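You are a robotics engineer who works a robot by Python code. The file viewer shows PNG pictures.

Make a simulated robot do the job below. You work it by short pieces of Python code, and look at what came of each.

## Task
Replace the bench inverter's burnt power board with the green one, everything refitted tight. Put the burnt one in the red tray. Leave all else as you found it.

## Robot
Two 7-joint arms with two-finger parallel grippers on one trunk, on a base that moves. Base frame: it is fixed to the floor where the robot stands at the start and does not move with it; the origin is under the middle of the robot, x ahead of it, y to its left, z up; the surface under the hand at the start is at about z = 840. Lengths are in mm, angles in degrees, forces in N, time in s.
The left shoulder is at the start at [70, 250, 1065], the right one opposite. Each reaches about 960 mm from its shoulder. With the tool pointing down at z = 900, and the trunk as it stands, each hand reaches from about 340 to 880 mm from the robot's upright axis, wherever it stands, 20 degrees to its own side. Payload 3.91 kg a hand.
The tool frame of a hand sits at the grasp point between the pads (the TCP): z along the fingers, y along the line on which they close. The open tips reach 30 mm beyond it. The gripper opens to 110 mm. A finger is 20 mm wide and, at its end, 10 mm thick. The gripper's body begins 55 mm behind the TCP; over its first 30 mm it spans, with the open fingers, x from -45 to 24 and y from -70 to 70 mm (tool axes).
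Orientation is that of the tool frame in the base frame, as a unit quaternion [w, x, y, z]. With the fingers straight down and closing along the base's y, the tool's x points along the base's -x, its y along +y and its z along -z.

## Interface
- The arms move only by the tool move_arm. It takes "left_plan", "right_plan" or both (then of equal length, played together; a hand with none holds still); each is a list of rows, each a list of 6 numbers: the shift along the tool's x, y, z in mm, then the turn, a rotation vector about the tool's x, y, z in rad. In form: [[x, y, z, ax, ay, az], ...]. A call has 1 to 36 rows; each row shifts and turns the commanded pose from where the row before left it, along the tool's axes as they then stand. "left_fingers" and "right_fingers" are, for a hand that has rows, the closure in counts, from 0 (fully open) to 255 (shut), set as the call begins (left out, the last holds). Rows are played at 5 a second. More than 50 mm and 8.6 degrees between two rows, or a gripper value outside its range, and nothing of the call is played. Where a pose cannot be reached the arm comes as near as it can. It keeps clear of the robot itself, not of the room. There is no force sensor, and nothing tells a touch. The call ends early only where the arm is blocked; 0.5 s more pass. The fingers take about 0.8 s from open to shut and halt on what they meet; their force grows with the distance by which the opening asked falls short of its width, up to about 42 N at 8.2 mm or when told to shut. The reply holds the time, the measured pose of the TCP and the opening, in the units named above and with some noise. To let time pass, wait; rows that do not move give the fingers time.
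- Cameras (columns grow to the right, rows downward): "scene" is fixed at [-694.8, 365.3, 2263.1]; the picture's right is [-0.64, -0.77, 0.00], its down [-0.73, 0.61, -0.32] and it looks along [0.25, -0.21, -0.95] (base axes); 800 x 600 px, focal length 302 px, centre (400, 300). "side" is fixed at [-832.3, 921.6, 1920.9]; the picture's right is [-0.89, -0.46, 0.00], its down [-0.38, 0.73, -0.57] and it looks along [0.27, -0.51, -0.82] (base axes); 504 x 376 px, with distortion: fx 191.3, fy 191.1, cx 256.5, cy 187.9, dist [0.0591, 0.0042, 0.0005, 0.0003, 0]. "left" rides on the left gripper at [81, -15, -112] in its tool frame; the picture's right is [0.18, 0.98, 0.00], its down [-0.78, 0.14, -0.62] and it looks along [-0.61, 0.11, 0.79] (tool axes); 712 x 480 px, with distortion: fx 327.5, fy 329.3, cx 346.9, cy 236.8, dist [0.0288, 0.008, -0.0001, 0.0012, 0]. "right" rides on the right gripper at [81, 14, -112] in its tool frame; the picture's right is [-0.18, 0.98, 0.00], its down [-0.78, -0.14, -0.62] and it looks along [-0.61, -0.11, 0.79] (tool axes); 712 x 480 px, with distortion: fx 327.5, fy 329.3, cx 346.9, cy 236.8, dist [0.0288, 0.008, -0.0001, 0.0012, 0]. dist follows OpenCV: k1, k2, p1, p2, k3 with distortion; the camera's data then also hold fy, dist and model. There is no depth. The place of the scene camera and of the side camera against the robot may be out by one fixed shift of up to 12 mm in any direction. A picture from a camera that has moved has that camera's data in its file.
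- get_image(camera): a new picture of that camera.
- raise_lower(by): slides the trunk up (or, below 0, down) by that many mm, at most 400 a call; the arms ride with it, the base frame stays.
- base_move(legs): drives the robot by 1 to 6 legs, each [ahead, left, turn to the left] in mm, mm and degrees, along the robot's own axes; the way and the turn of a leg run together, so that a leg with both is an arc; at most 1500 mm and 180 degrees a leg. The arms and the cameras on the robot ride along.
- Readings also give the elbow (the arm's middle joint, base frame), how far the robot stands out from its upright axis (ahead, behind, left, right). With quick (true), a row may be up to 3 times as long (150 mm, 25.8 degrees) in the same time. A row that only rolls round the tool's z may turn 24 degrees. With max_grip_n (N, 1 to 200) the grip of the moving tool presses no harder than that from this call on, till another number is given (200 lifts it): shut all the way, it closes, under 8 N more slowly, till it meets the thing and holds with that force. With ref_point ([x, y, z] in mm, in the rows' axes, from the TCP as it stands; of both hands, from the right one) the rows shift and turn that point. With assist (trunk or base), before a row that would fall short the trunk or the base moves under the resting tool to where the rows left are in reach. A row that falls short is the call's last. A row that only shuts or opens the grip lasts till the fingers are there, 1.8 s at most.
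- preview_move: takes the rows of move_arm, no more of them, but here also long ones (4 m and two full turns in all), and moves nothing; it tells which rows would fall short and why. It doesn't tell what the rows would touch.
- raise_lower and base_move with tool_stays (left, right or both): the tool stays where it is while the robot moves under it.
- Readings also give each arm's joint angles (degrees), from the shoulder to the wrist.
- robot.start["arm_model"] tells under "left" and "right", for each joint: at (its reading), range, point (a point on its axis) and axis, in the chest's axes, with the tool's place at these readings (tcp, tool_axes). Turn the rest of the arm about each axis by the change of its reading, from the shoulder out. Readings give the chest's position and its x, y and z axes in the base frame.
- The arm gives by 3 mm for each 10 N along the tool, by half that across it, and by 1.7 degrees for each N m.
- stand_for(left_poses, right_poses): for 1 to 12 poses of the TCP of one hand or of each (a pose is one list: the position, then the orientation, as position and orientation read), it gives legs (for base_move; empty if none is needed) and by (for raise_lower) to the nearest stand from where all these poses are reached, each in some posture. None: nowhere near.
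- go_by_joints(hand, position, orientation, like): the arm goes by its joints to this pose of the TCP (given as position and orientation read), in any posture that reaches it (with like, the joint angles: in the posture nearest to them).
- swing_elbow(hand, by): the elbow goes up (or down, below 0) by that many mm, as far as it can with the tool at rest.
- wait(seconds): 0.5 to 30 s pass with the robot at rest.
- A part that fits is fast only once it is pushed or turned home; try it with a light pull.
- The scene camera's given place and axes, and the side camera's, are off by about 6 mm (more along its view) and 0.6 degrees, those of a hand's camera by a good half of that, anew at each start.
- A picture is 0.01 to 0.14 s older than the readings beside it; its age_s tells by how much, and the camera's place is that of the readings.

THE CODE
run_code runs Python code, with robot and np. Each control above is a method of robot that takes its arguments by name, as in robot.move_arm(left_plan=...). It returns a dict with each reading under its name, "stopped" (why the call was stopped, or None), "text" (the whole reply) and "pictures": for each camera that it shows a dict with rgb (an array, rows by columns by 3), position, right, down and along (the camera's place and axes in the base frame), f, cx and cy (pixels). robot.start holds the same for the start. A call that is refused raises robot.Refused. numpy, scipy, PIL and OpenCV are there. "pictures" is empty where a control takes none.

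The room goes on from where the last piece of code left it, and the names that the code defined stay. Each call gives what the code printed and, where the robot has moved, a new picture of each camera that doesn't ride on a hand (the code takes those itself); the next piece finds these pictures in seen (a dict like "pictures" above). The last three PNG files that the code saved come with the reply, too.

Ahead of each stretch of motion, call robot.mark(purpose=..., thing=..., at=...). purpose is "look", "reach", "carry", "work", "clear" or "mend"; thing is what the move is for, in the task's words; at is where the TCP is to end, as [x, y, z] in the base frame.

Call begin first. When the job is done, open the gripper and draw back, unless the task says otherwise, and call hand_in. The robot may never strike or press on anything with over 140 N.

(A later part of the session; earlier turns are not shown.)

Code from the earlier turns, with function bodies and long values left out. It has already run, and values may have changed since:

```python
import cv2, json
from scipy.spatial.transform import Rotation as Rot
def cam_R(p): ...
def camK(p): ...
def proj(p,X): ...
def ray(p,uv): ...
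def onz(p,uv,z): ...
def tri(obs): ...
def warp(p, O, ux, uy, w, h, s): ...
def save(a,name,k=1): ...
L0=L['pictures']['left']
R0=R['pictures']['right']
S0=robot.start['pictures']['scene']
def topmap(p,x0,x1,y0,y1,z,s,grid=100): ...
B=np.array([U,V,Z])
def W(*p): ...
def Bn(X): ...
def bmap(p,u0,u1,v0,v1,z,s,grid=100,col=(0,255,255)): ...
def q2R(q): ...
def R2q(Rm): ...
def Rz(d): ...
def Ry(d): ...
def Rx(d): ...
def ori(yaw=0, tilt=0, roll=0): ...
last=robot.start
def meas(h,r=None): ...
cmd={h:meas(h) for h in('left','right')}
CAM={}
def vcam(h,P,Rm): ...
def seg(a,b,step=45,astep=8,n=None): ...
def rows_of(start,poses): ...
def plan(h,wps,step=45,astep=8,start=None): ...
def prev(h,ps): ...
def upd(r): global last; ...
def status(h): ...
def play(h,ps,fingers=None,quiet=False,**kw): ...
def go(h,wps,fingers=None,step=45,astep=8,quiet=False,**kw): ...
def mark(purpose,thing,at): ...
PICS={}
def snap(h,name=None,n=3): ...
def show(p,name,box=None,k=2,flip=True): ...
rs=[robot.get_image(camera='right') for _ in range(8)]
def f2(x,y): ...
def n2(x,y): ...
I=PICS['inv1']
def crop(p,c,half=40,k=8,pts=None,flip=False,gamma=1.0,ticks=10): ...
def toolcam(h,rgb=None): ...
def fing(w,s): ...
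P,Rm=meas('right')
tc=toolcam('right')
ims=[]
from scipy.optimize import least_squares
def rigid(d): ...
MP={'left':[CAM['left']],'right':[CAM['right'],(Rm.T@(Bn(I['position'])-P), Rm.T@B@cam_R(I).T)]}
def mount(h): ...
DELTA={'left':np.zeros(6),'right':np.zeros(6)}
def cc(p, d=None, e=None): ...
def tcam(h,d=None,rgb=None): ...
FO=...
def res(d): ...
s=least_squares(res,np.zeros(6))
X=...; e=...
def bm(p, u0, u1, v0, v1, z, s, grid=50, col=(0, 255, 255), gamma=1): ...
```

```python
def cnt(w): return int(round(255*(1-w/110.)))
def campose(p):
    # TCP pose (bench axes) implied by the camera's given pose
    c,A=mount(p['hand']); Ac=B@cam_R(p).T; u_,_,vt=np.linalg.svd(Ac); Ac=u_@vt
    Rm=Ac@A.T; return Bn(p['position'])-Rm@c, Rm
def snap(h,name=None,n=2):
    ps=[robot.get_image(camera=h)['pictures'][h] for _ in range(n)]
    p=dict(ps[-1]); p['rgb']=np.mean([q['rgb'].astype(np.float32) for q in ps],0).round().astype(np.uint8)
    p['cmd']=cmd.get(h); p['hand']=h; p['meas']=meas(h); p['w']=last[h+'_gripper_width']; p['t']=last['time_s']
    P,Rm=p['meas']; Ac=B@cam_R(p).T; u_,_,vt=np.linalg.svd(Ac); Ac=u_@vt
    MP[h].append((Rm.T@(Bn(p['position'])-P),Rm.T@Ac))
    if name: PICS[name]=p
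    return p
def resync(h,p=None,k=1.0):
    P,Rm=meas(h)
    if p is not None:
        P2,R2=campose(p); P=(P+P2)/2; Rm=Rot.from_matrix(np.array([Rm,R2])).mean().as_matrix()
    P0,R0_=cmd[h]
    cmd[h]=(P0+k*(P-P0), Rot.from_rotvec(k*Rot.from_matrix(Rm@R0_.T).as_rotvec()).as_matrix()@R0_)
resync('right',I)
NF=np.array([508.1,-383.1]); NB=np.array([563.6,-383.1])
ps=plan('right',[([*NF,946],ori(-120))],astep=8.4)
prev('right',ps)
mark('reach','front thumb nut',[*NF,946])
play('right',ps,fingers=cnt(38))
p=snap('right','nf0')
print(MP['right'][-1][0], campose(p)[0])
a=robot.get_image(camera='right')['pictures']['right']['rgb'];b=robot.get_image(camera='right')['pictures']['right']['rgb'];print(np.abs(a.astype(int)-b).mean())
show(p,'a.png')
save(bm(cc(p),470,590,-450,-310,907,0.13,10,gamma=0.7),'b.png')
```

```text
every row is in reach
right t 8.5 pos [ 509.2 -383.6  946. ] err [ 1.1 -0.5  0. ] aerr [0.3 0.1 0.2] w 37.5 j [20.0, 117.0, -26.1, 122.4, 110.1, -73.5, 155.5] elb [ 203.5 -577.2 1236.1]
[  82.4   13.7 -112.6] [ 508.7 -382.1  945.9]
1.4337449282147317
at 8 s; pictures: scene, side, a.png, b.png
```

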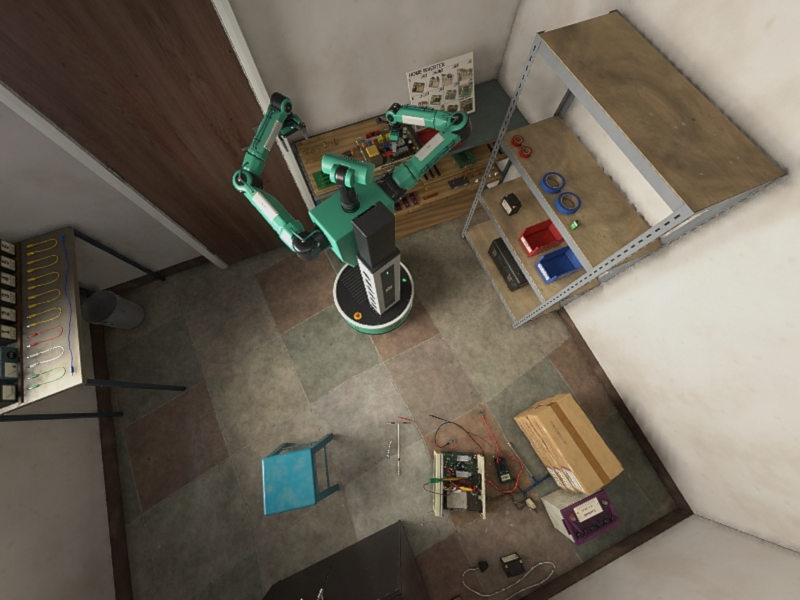

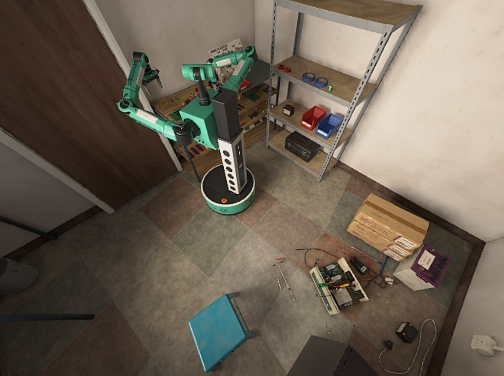

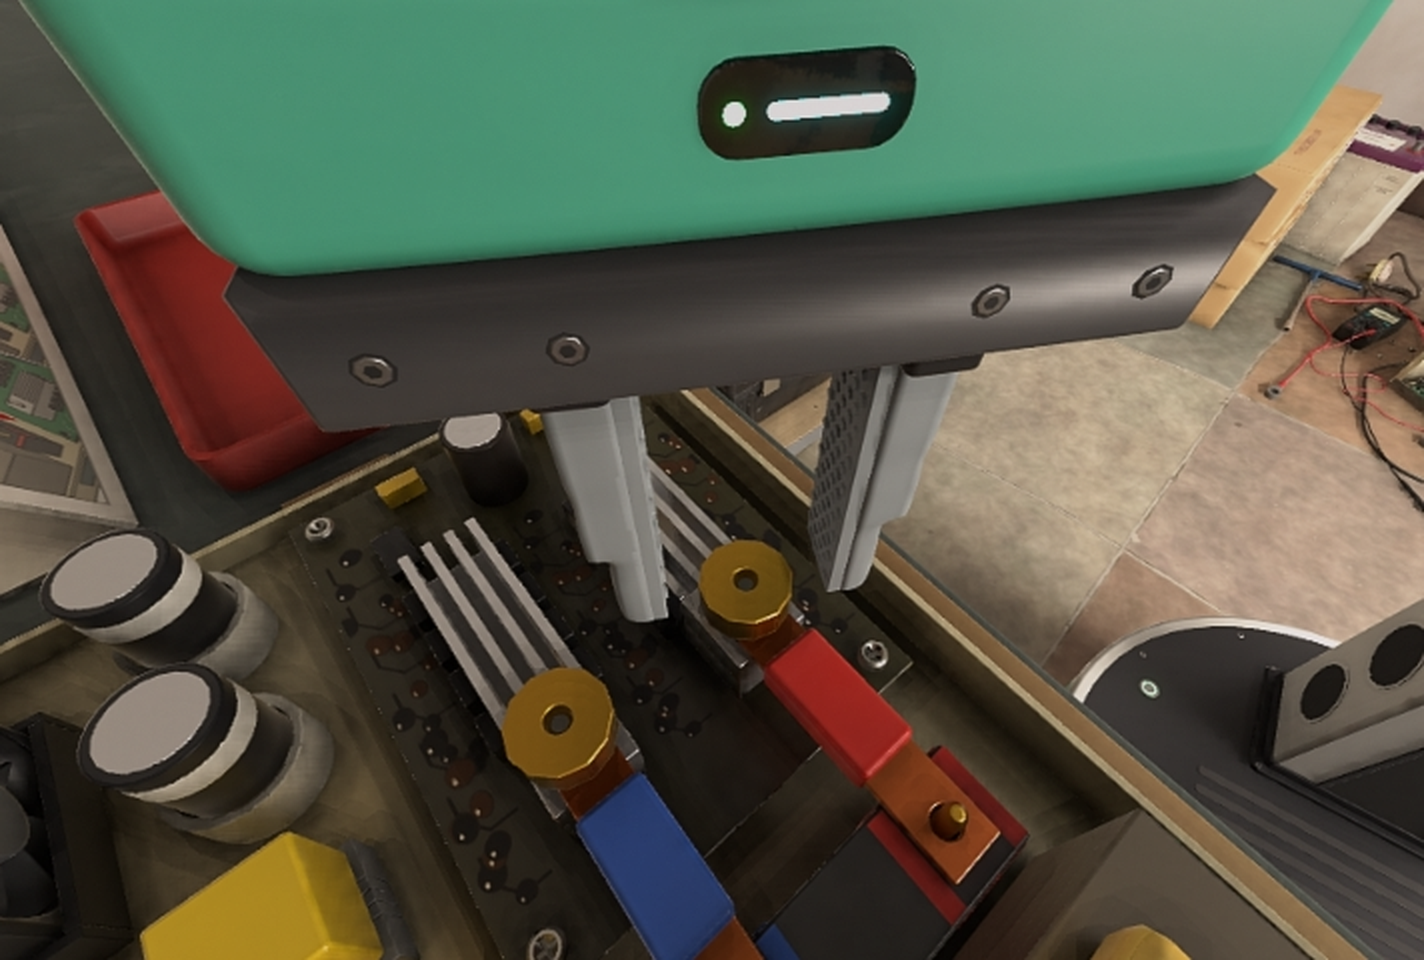

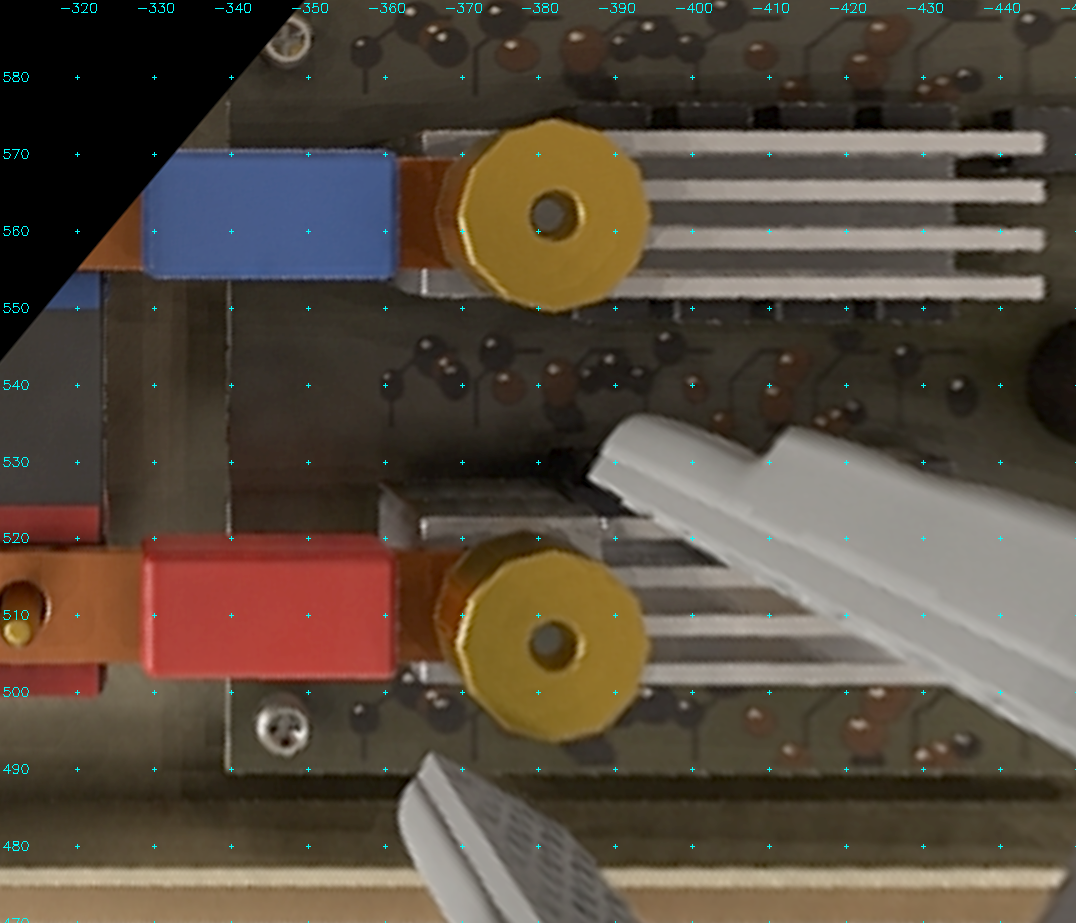

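```python
R0['meas']=meas('right',robot.start); L0['meas']=meas('left',robot.start); I['meas']=(P,Rm)
def gray(a): return cv2.cvtColor(a,cv2.COLOR_RGB2GRAY).astype(np.float32)
def patch(c,X,r,s=0.15):
    n=int(2*r/s)+1
    return warp(c,[X[0]+r,X[1]+r,X[2]],[0,-1,0],[-1,0,0],n,n,s)
def gmag(a,sig=2):
    a=cv2.GaussianBlur(a.astype(np.float32),(0,0),sig); a=np.log(a+15)
    return np.sqrt(sum(cv2.Sobel(a[...,k],cv2.CV_32F,1,0)**2+cv2.Sobel(a[...,k],cv2.CV_32F,0,1)**2 for k in range(3)))
def circ(c,X,rad,search=3.0,s=0.1,arc=None):
    # centre of a horizontal circle of known radius near X, on plane z=X[2]
    r=rad+search+1; g=gmag(patch(c,X,r,s),2.5); n=g.shape[0]; c0=r/s
    ang=np.radians(np.arange(0,360,4) if arc is None else arc)
    from scipy.ndimage import map_coordinates
    def sc(du,dv,rr):
        return np.minimum(map_coordinates(g,[c0-(du+rr*np.cos(ang))/s,c0-(dv+rr*np.sin(ang))/s],order=1),np.percentile(g,97)).mean()
    best=max((sc(a,b,rad),a,b) for a in np.arange(-search,search+.01,0.3) for b in np.arange(-search,search+.01,0.3))
    from scipy.optimize import minimize
    o=minimize(lambda x:-sc(*x),[best[1],best[2],rad],method='Nelder-Mead',options=dict(initial_simplex=np.array([best[1],best[2],rad])+np.r_[np.zeros((1,3)),0.2*np.eye(3)],xatol=0.01,fatol=1e-6))
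    return np.array([X[0]+o.x[0],X[1]+o.x[1],X[2]]),o.x[2]
def tile(ims,n):
    h=max(i.shape[0] for i in ims);w=max(i.shape[1] for i in ims)
    ims=[np.pad(i,((0,h-i.shape[0]+4),(0,w-i.shape[1]+4),(0,0))) for i in ims]
    while len(ims)%n: ims.append(np.zeros_like(ims[0]))
    return np.vstack([np.hstack(ims[i:i+n]) for i in range(0,len(ims),n)])
def gam(a,g=0.7): return (255*(a/255.)**g).astype(np.uint8)
OBS={}  # name -> {picture: uv}
vis=[]
for nm,X,rad,views in(('nutF',[507.5,-382.7,907],12.2,['R0','inv1','nf0']),('nutB',[563,-382.7,907],12.2,['R0','inv1','nf0']),('cap',[536.6,-489.5,893.8],8.3,['R0','inv1','nf0'])):
    for v in views:
        c=cc(PICS[v]); Y,rr=circ(c,np.array(X),rad); OBS.setdefault(nm,{})[v]=proj(c,Y)[0]; print(nm,v,Y,round(rr,2))
        a=gam(patch(c,Y,16,0.1)).copy(); cv2.circle(a,(160,160),int(rr*10),(0,255,255),1); vis.append(a)
save(tile(vis,3),'a.png')
save(tile([bm(cc(PICS[v]),465,620,-530,-340,866,0.28,10,gamma=0.6) for v in['R0','inv1','nf0']],2),'b.png')
```

```text
nutF R0 [ 508.1 -383.4  907. ] 12.53
nutF inv1 [ 507.6 -382.8  907. ] 12.49
nutF nf0 [ 506.  -381.9  907. ] 12.42
nutB R0 [ 563.9 -383.5  907. ] 12.44
nutB inv1 [ 563.2 -382.9  907. ] 12.47
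nutB nf0 [ 562.  -382.1  907. ] 12.43
cap R0 [ 536.5 -489.8  893.8] 9.27
cap inv1 [ 537.1 -490.   893.8] 9.34
cap nf0 [ 533.6 -490.2  893.8] 9.21
at 8 s; pictures: a.png, b.png
```

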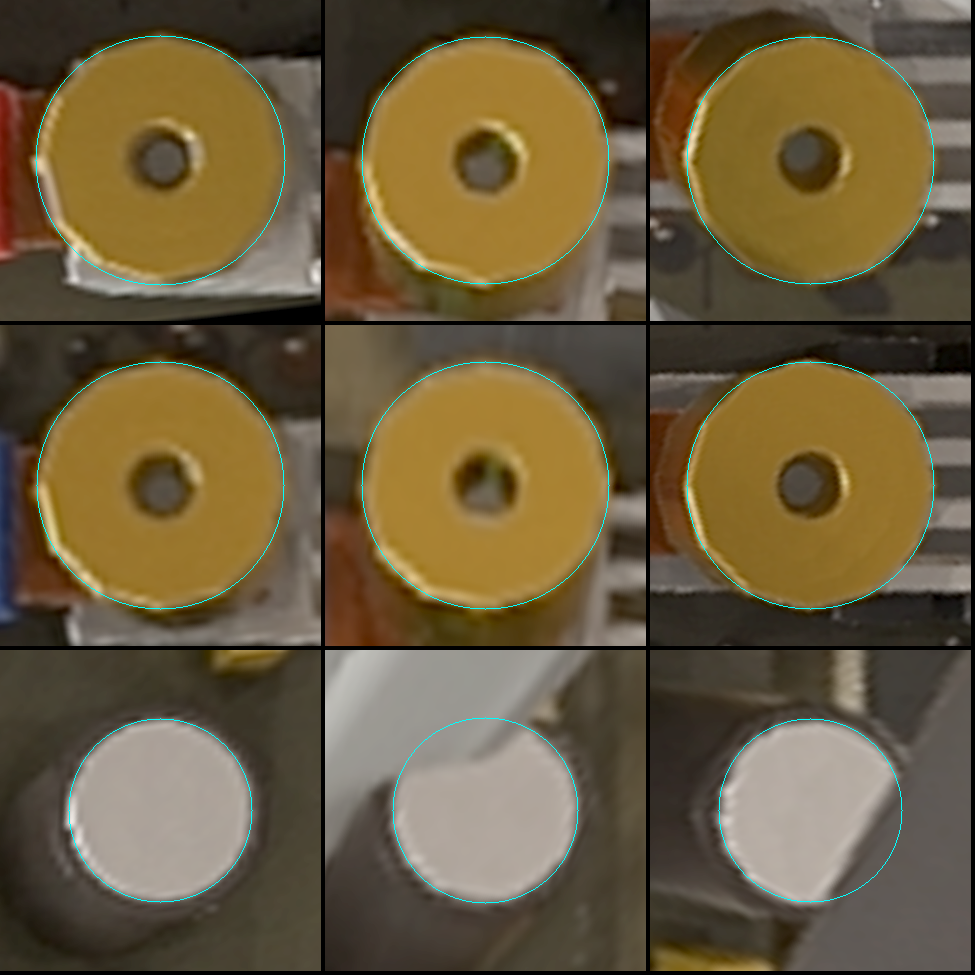

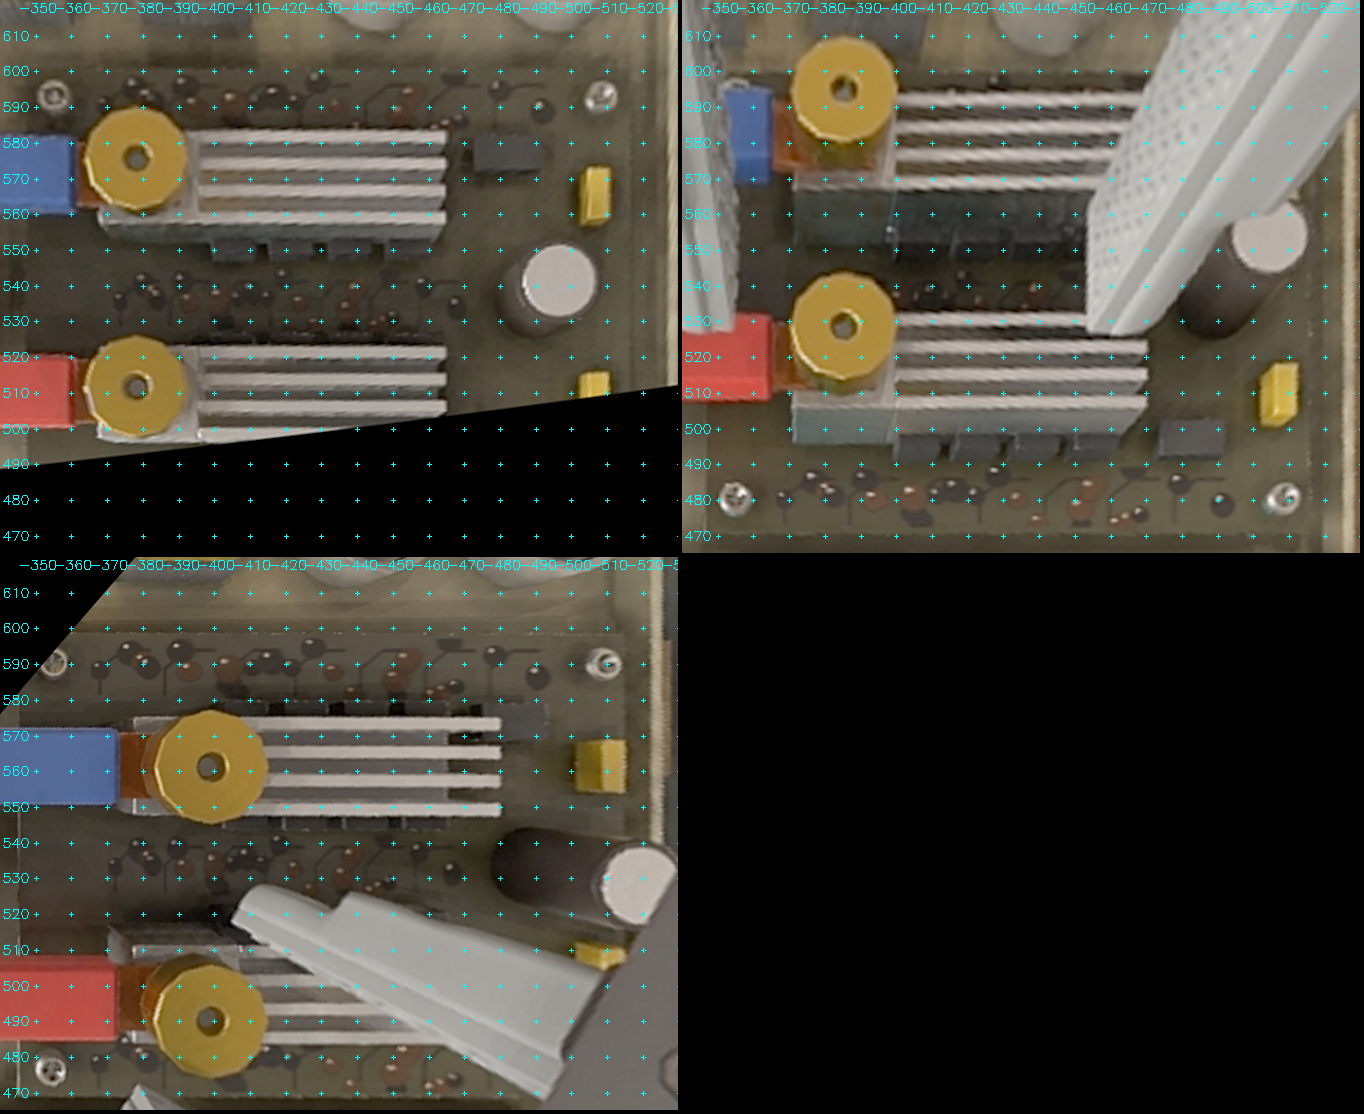

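```python
def addobs(nm,v,X,cam=None):
    c=cam or cc(PICS[v]); OBS.setdefault(nm,{})[v]=proj(c,X)[0]
vis=[]
for nm,views in(('sBL',{'R0':(593,-355),'nf0':(590.7,-355)}),('sBR',{'R0':(593,-508.5),'nf0':(590,-509)}),('sFL',{'inv1':(480.5,-354.7),'nf0':(476.3,-354.2)}),('sFR',{'inv1':(480.5,-508.5)})):
    for v,xy in views.items():
        c=cc(PICS[v]); Y,rr=circ(c,np.array([*xy,866]),4.6,1.2); addobs(nm,v,Y); print(nm,v,Y,round(rr,2))
        a=gam(patch(c,Y,8,0.05)).copy(); cv2.circle(a,(160,160),int(rr*20),(0,255,255),1); vis.append(a)
save(tile(vis,4),'a.png')
FOBS={'right':list(FO),'left':[]}
def priorpose(p):
    P,Rm=p['meas']; P2,R2=campose(p)
    return (P+P2)/2, Rot.from_matrix(np.array([Rm,R2])).mean().as_matrix()
HE={h:(tcam(h)['position'],cam_R(tcam(h)).T) for h in('left','right')}
def mkcam(p,P,Rm,he=None):
    c,A=he or HE[p['hand']]; A=Rm@A; q=dict(p); q.update(position=P+Rm@c,right=A[:,0],down=A[:,1],along=A[:,2]); return q
def cc(p): return mkcam(p,*(p.get('fit') or priorpose(p)))
def tcam(h,rgb=None,he=None):
    q=mkcam(L0 if h=='left' else R0,np.zeros(3),np.eye(3),he)
    if rgb is not None:q['rgb']=rgb
    return q
PT={}
def BA(sp=0.5,sa=0.15,spx=0.35,verbose=True,names=None):
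    names=[n for n in (names or OBS) if len(OBS[n])>=2]
    views=sorted({v for n in names for v in OBS[n]})
    pri={v:priorpose(PICS[v]) for v in views}; mts={h:mount(h) for h in('left','right')}
    X0=np.array([tri([(cc(PICS[v]),uv) for v,uv in OBS[n].items()])[0] for n in names])
    byv={v:([i for i,n in enumerate(names) if v in OBS[n]],np.array([OBS[n][v] for n in names if v in OBS[n]])) for v in views}
    def unpack(x):
        he={}
        for k,h in enumerate(('left','right')):
            t,r=rigid(x[6*k:6*k+6]); c,A=mts[h]; he[h]=(c+A@t,A@r)
        ps={}
        for k,v in enumerate(views):
            t,r=rigid(x[12+6*k:18+6*k]); ps[v]=(pri[v][0]+t,r@pri[v][1])
        return he,ps,X0+x[12+6*len(views):].reshape(-1,3)
    def res(x):
        he,ps,X=unpack(x); r=[]
        for v in views:
            idx,uv=byv[v]; r.append(((proj(mkcam(PICS[v],*ps[v],he[PICS[v]['hand']]),X[idx])-uv)/spx).ravel())
        for h in he:
            if FOBS[h]: r.append(((proj(tcam(h,he=he[h]),[f[0] for f in FOBS[h]])-np.array([f[1] for f in FOBS[h]]))/1.5).ravel())
        r.append((x[:12].reshape(2,6)/[2,2,2,.25,.25,.25]).ravel())
        r.append((x[12:12+6*len(views)].reshape(-1,6)/[sp,sp,sp,sa,sa,sa]).ravel())
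        return np.concatenate(r)
    s=least_squares(res,np.zeros(12+6*len(views)+3*len(names)),loss='soft_l1',f_scale=2)
    he,ps,X=unpack(s.x); HE.update(he)
    for v in views: PICS[v]['fit']=ps[v]
    for n,x in zip(names,X): PT[n]=x
    if verbose:
        print('cost',round(s.cost,1),'HE',np.round(s.x[:12],2).tolist())
        for k,v in enumerate(views):
            idx,uv=byv[v]; e=proj(cc(PICS[v]),X[idx])-uv
            print(v,np.round(s.x[12+6*k:18+6*k],2).tolist(),'px',np.round(np.abs(e).max(),2),'vs meas',ps[v][0]-PICS[v]['meas'][0])
        for n in names: print(n,PT[n])
BA()
p=PICS['nf0']; print(p['fit'][0],p['meas'][0],onz(tcam('right'),[OBS['nutF']['nf0']],p['fit'][0][2]-PT['nutF'][2]))
```

```text
sBL R0 [ 593.5 -354.8  866. ] 4.39
sBL nf0 [ 590.5 -355.   866. ] 3.82
sBR R0 [ 593.  -508.3  866. ] 4.48
sBR nf0 [ 590.  -508.9  866. ] 4.76
sFL inv1 [ 480.3 -354.8  866. ] 4.72
sFL nf0 [ 476.2 -354.1  866. ] 4.23
sFR inv1 [ 480.5 -508.5  866. ] 4.45
cost 4.5 HE [0.0, 0.0, 0.0, 0.0, 0.0, 0.0, 2.19, -1.48, 0.03, 0.12, 0.21, -0.07]
R0 [-0.36, -0.04, -0.07, -0.01, 0.1, -0.03] px 0.1 vs meas [-0.4 -0.  -0. ]
inv1 [0.23, -0.02, 0.21, 0.01, -0.06, 0.0] px 0.13 vs meas [0.7 0.5 0.2]
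nf0 [0.12, 0.06, -0.14, -0.01, -0.01, 0.04] px 0.09 vs meas [-0.1  0.8 -0.2]
nutF [ 507.2 -382.6  908.5]
nutB [ 562.7 -382.8  908.5]
cap [ 535.  -488.1  897.4]
sBL [ 590.5 -355.   872.3]
sBR [ 590.4 -506.   870.7]
sFL [ 479.  -354.6  870.8]
[ 509.1 -382.8  945.8] [ 509.2 -383.6  946. ] [[-0.9 -1.7 37.3]]
at 8 s; pictures: a.png
```

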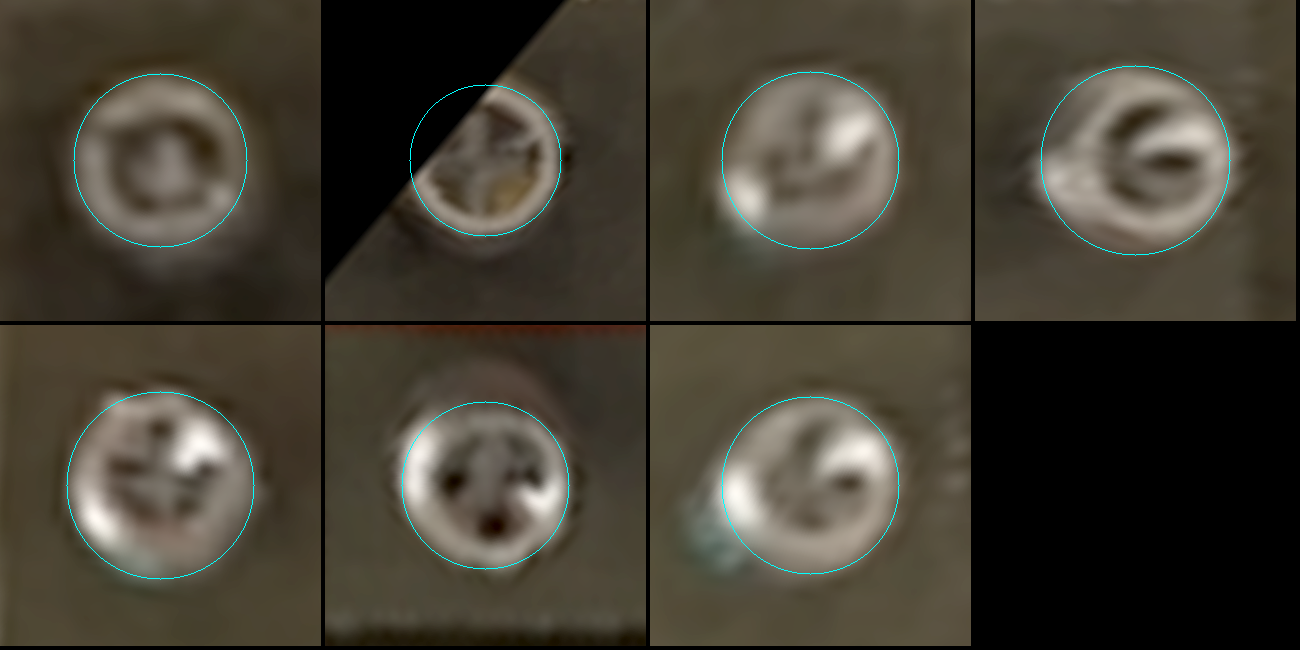

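```python
def yaw_of(Rm): return np.degrees(np.arctan2(-Rm[1,0],-Rm[0,0]))
def rollposes(h,deg,step=23.5,start=None):
    # deg>0: anticlockwise seen from above (tool pointing down)
    P,Rm=start or cmd[h]; n=max(1,int(np.ceil(abs(deg)/step)))
    return [(P,Rm@Rz(-deg*k/n)) for k in range(1,n+1)]
def grip(h,c,**kw): return play(h,[cmd[h]],fingers=c,**kw)
cmd['right']=PICS['nf0']['fit']
go('right',[([*PT['nutF'][:2],930.5],ori(-120),8)])
mark('work','front thumb nut',cmd['right'][0])
grip('right',255)
p1=snap('right','nf1')
play('right',rollposes('right',47))
p2=snap('right','nf2')
save(tile([gam(crop(q,(345,180),(110,80),4,ticks=0)[::-1,::-1]) for q in(p1,p2)],2),'a.png')
for q in(p1,p2): print(campose(q)[0],yaw_of(campose(q)[1]),yaw_of(q['meas'][1]))
```

```text
right t 9.4 pos [ 506.9 -383.3  928.8] err [-0.2 -0.7 -1.7] aerr [ 0.1 -0.3 -0.1] w 37.5 j [19.7, 116.6, -28.0, 123.3, 108.1, -71.3, 156.6] elb [ 205.2 -577.5 1232. ]
right t 9.9 pos [ 507.3 -383.   930.1] err [ 0.2 -0.4 -0.4] aerr [ 0.2 -0.1 -0.1] w 23.0 j [19.7, 116.6, -27.9, 123.2, 108.3, -71.6, 156.4] elb [ 205.2 -577.5 1232. ]
right t 10.8 pos [ 507.5 -382.9  930.2] err [ 0.4 -0.3 -0.3] aerr [0.2 0.1 0.2] w 22.1 j [24.3, 112.9, -29.5, 123.1, 106.0, -75.9, 110.5] elb [ 208.  -586.5 1203.9]
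[ 506.7 -383.6  930.7] -120.14082943779572 -120.0779235674642
[ 506.4 -383.   930. ] -72.83344259569891 -72.83808998543721
at 11 s; pictures: scene, side, a.png
```

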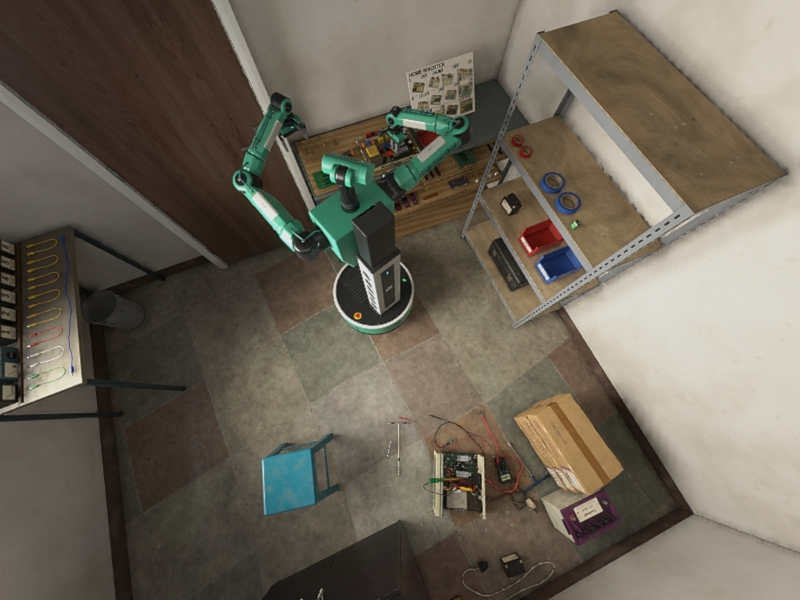

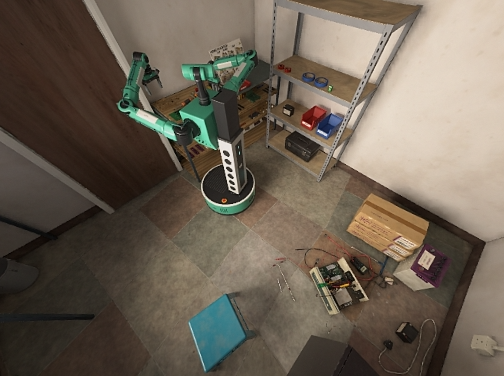

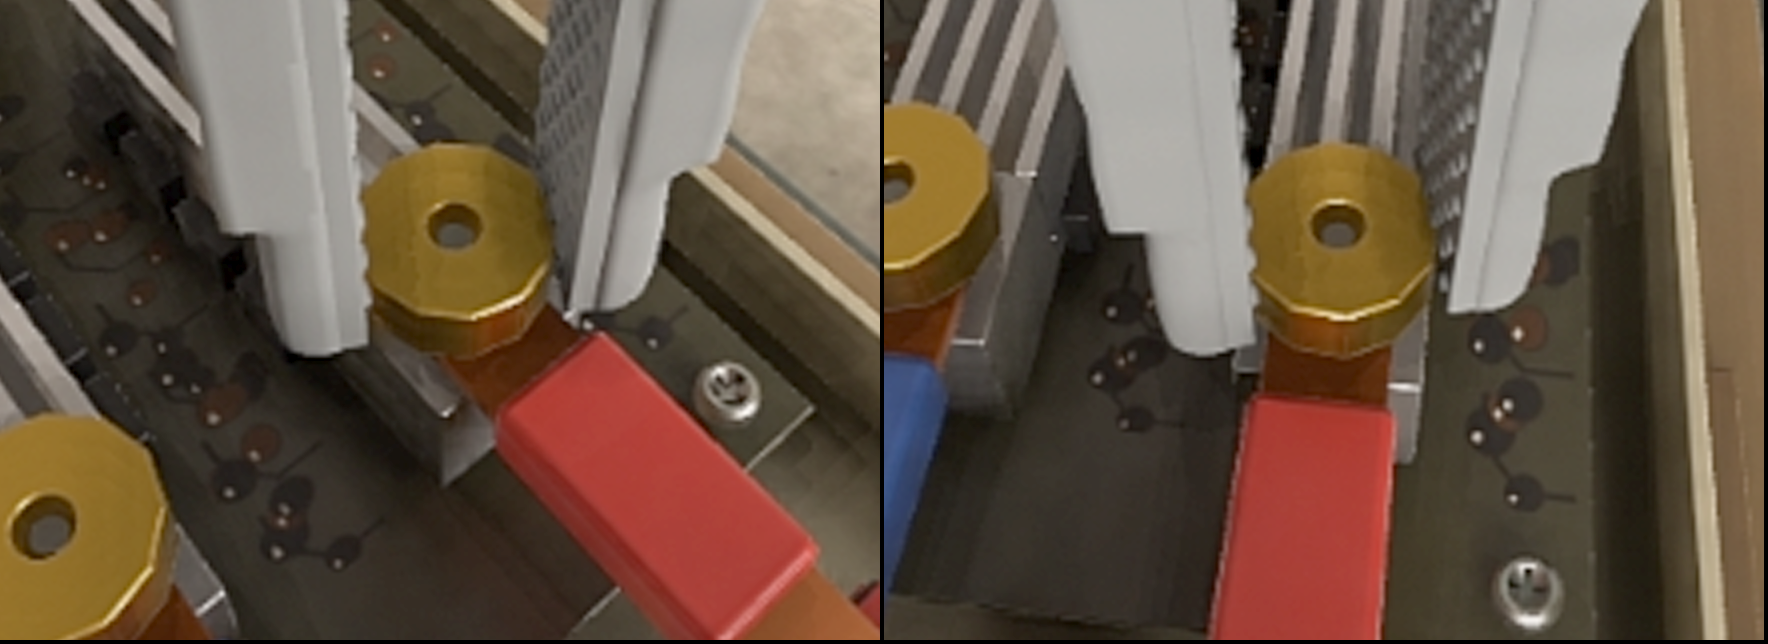

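```python
play('right',rollposes('right',141))
p3=snap('right','nf3')
play('right',rollposes('right',128))
p4=snap('right','nf4')
print(last['text'])
save(tile([gam(crop(q,(345,180),(110,80),4,ticks=0)[::-1,::-1]) for q in(p3,p4)],2),'a.png')
show(p3,'b.png');show(p4,'c.png')
for q in(p3,p4): print(campose(q)[0],yaw_of(campose(q)[1]),yaw_of(q['meas'][1]))
```

```text
right t 12.4 pos [ 507.5 -382.8  930.6] err [ 0.3 -0.1  0.1] aerr [ 0.1 -0.1  0. ] w 22.1 j [34.4, 107.2, -34.8, 123.1, 102.3, -82.9, -28.6] elb [ 207.7 -600.6 1162.2]
right t 13.9 pos [ 506.4 -383.2  931.6] err [-0.8 -0.6  1.1] aerr [-0.   0.1  0.2] w 22.1 j [40.1, 105.0, -38.4, 123.1, 100.9, -86.0, -155.9] elb [ 210.6 -605.  1145.6]
time_s: 13.9
left_position: [575.8, -40.2, 1108.8]
left_orientation: [-0.002, 0.0, 1.0, 0.001]
left_gripper_width: 110.0
left_joint angles: [100.0, 6.5, -67.3, 77.4, 95.2, -115.3, 74.1]
left_elbow: [462.4, 274.5, 1139.4]
right_position: [372.2, -514.5, 931.6]
right_orientation: [0.0, 1.0, -0.007, -0.001]
right_gripper_width: 22.1
right_joint angles: [40.1, 105.0, -38.4, 123.1, 100.9, -86.0, -155.9]
right_elbow: [24.5, -640.1, 1145.6]
right joints allow a turn about the tool's z of: [350.0, -10.0]
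trunk travel left (down, up): [-500.0, 440.0]
robot x, y, heading: [-3.6, 1.6, -0.1]
stands out: [625.0, 290.0, 355.0, 718.0]
chest position: [2.9, -2.2, 1065.6]
chest axes: [[1.0, 0.0, -0.0027], [0.0, 1.0, 0.0016], [0.0027, -0.0016, 1.0]]
[ 507.4 -382.4  929.8] 67.99905129938267 68.03013435513797
[ 506.8 -383.   930.1] -163.9384044784841 -163.80212861399653
at 14 s; pictures: scene, side, a.png, b.png, c.png
```

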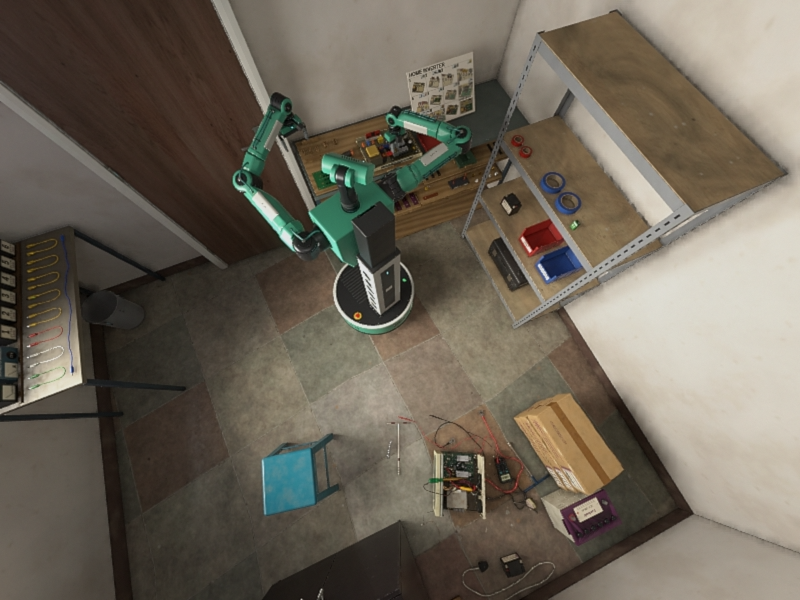

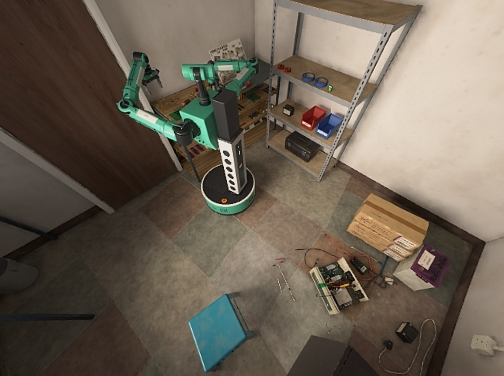

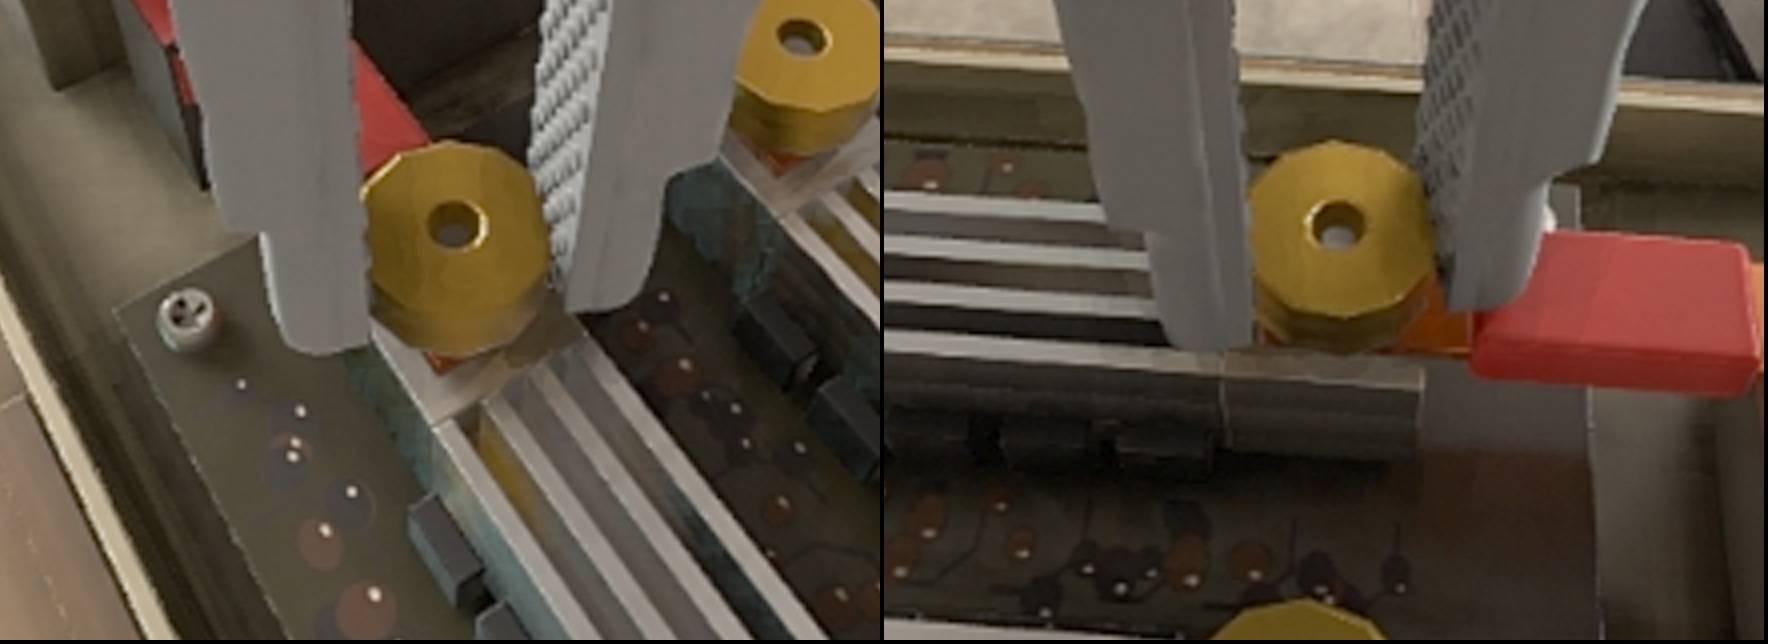

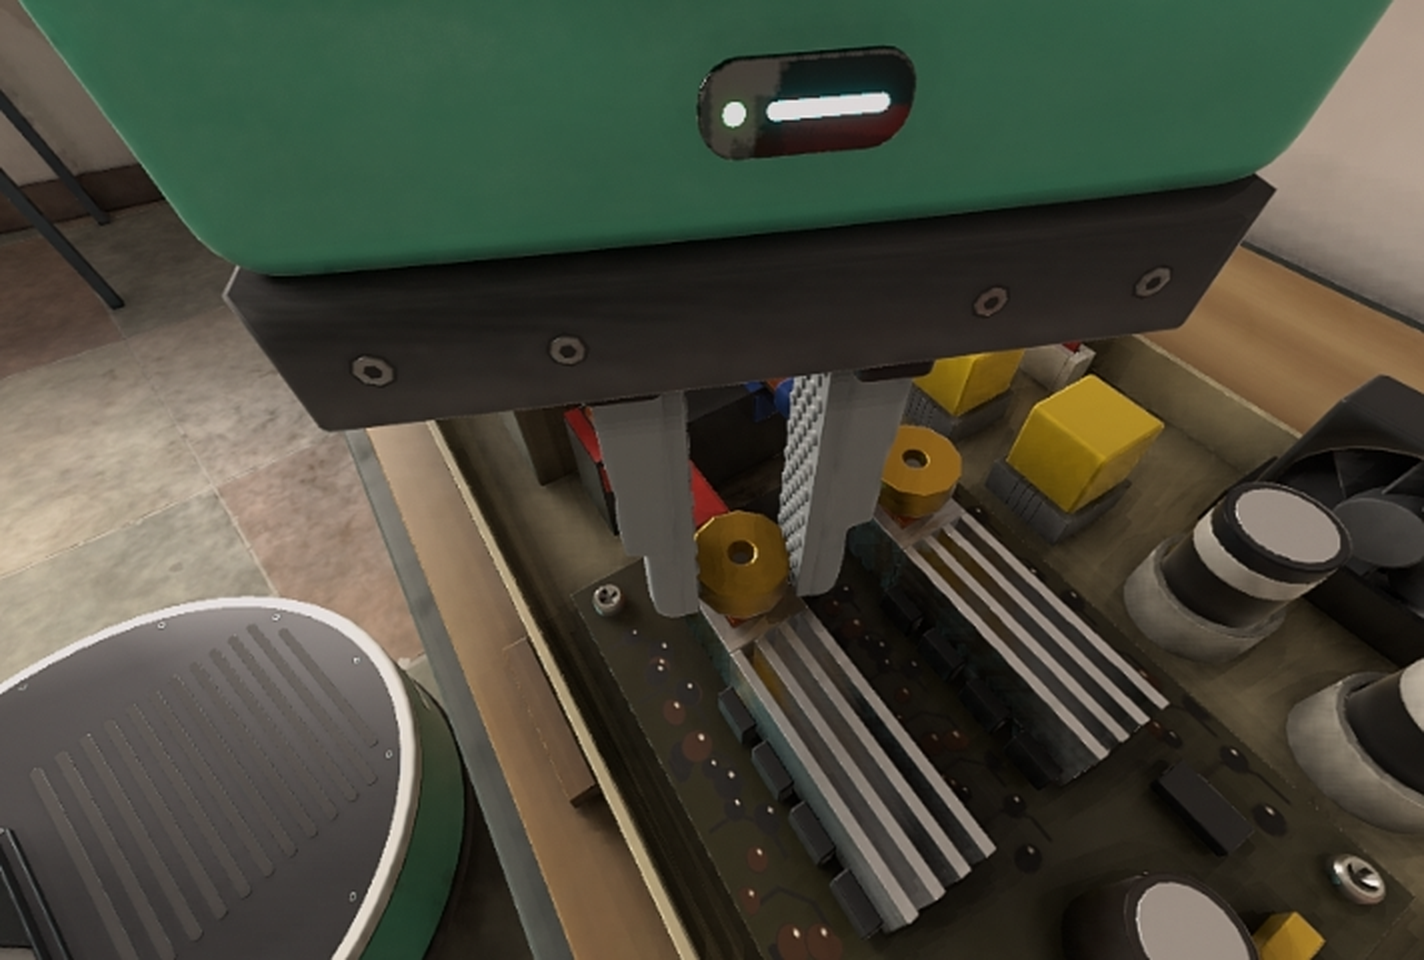

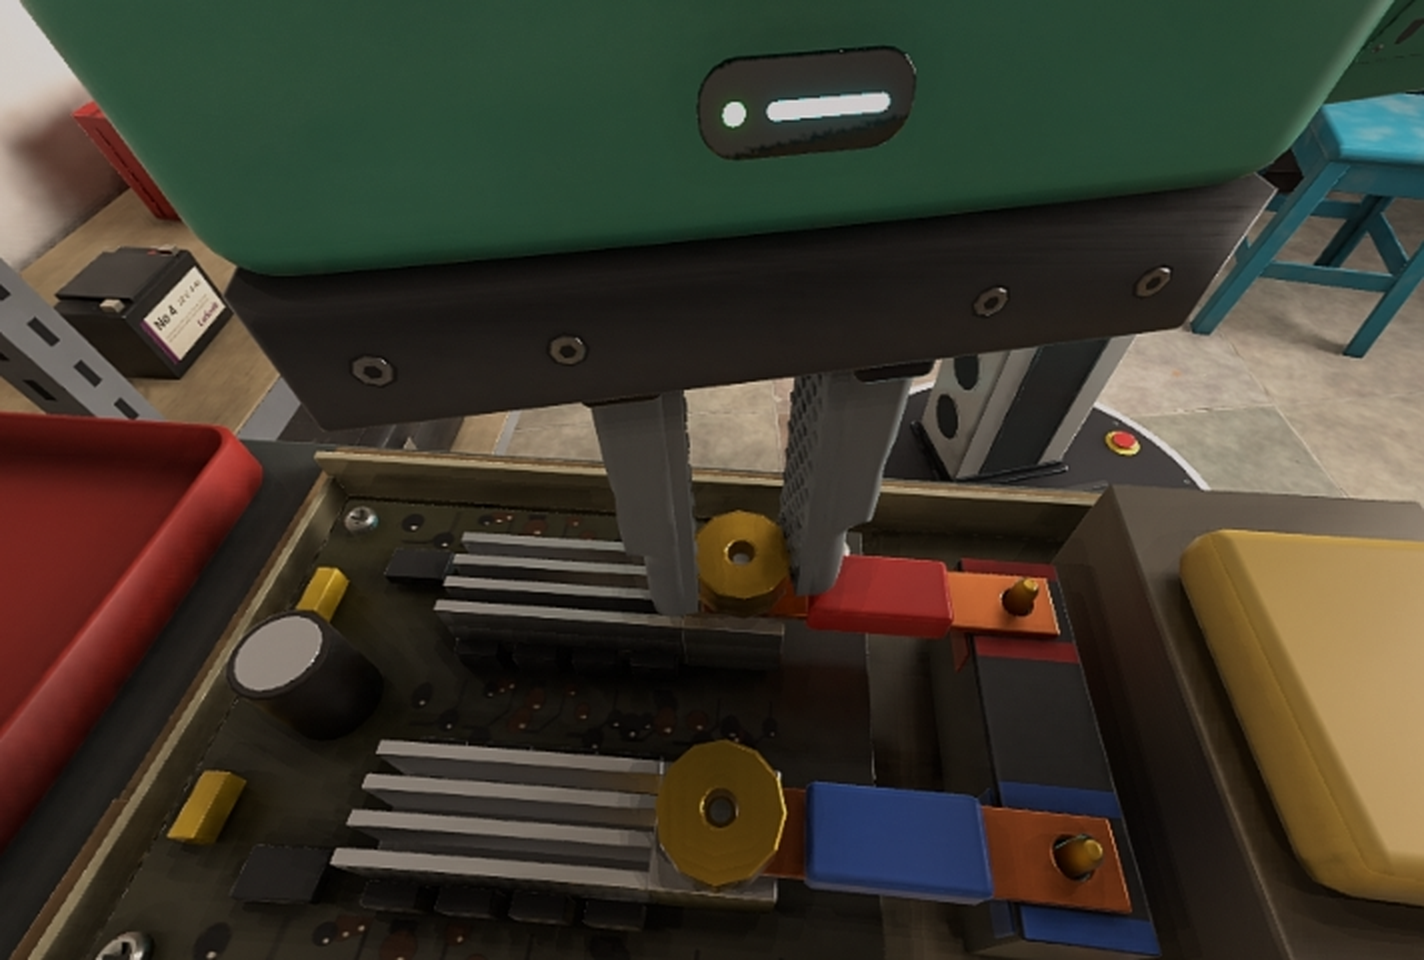

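```python
def dz(h,d,n=1,**kw):
    P,Rm=cmd[h]; return play(h,[(P+np.array([0,0,d*k/n]),Rm) for k in range(1,n+1)],**kw)
dz('right',4)
p5=snap('right','nf5'); print(campose(p5)[0])
save(tile([gam(crop(q,(345,180),(110,80),4,ticks=0)[::-1,::-1]) for q in(p4,p5)],2),'a.png')
```

```text
right t 14.4 pos [ 506.4 -383.3  931.6] err [-0.8 -0.7 -2.9] aerr [0.  0.3 0.2] w 22.1 j [40.1, 105.0, -38.3, 123.1, 101.1, -86.2, -155.9] elb [ 210.6 -605.  1145.6]
[ 506.8 -383.1  930.3]
at 14 s; pictures: scene, side, a.png
```

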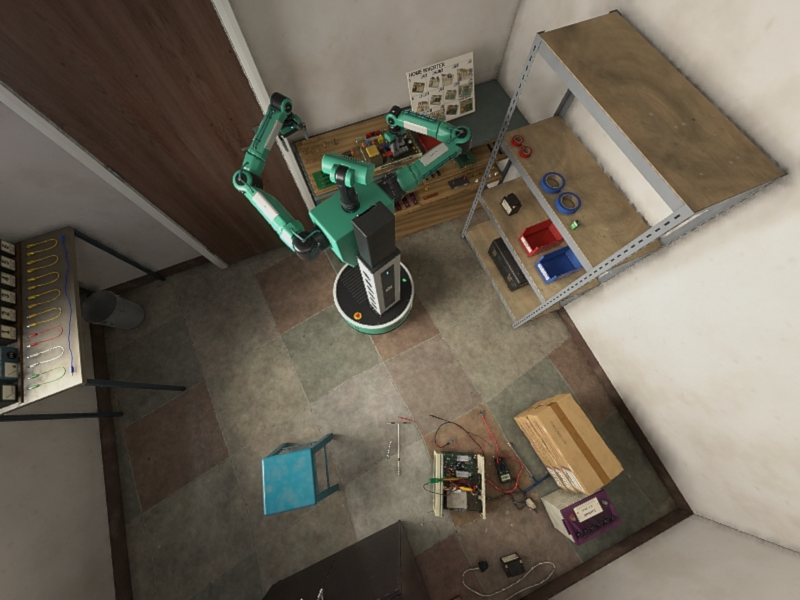

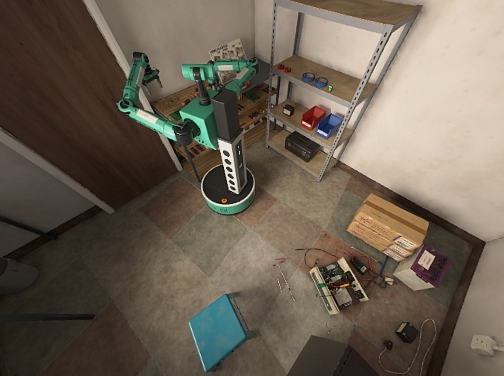

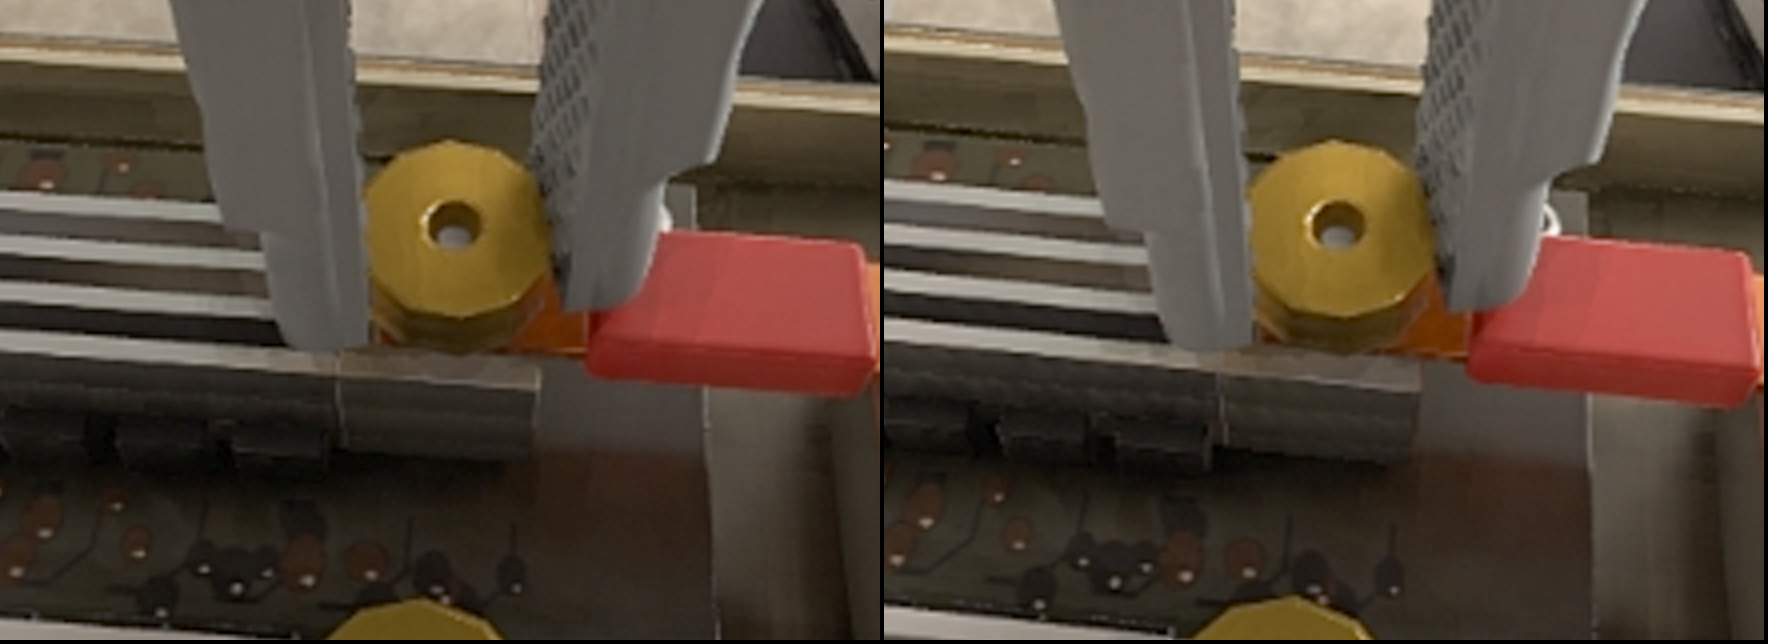

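```python
def ana(a,b): 
    ga=gam(cv2.cvtColor(a,cv2.COLOR_RGB2GRAY));gb=gam(cv2.cvtColor(b,cv2.COLOR_RGB2GRAY)); return np.dstack([ga,gb,gb])
save(ana(p4['rgb'],p5['rgb'])[::-1,::-1].copy(),'a.png',2)
print(yaw_of(campose(p5)[1]),yaw_of(p5['meas'][1]))
save(tile([bm(cc(q),450,600,-540,-280,891,0.33,10,gamma=0.6) for q in(PICS['nf0'],p3,p4,p5)],2),'b.png')
```

```text
-163.8912958135676 -163.80190106799662
at 14 s; pictures: a.png, b.png
```

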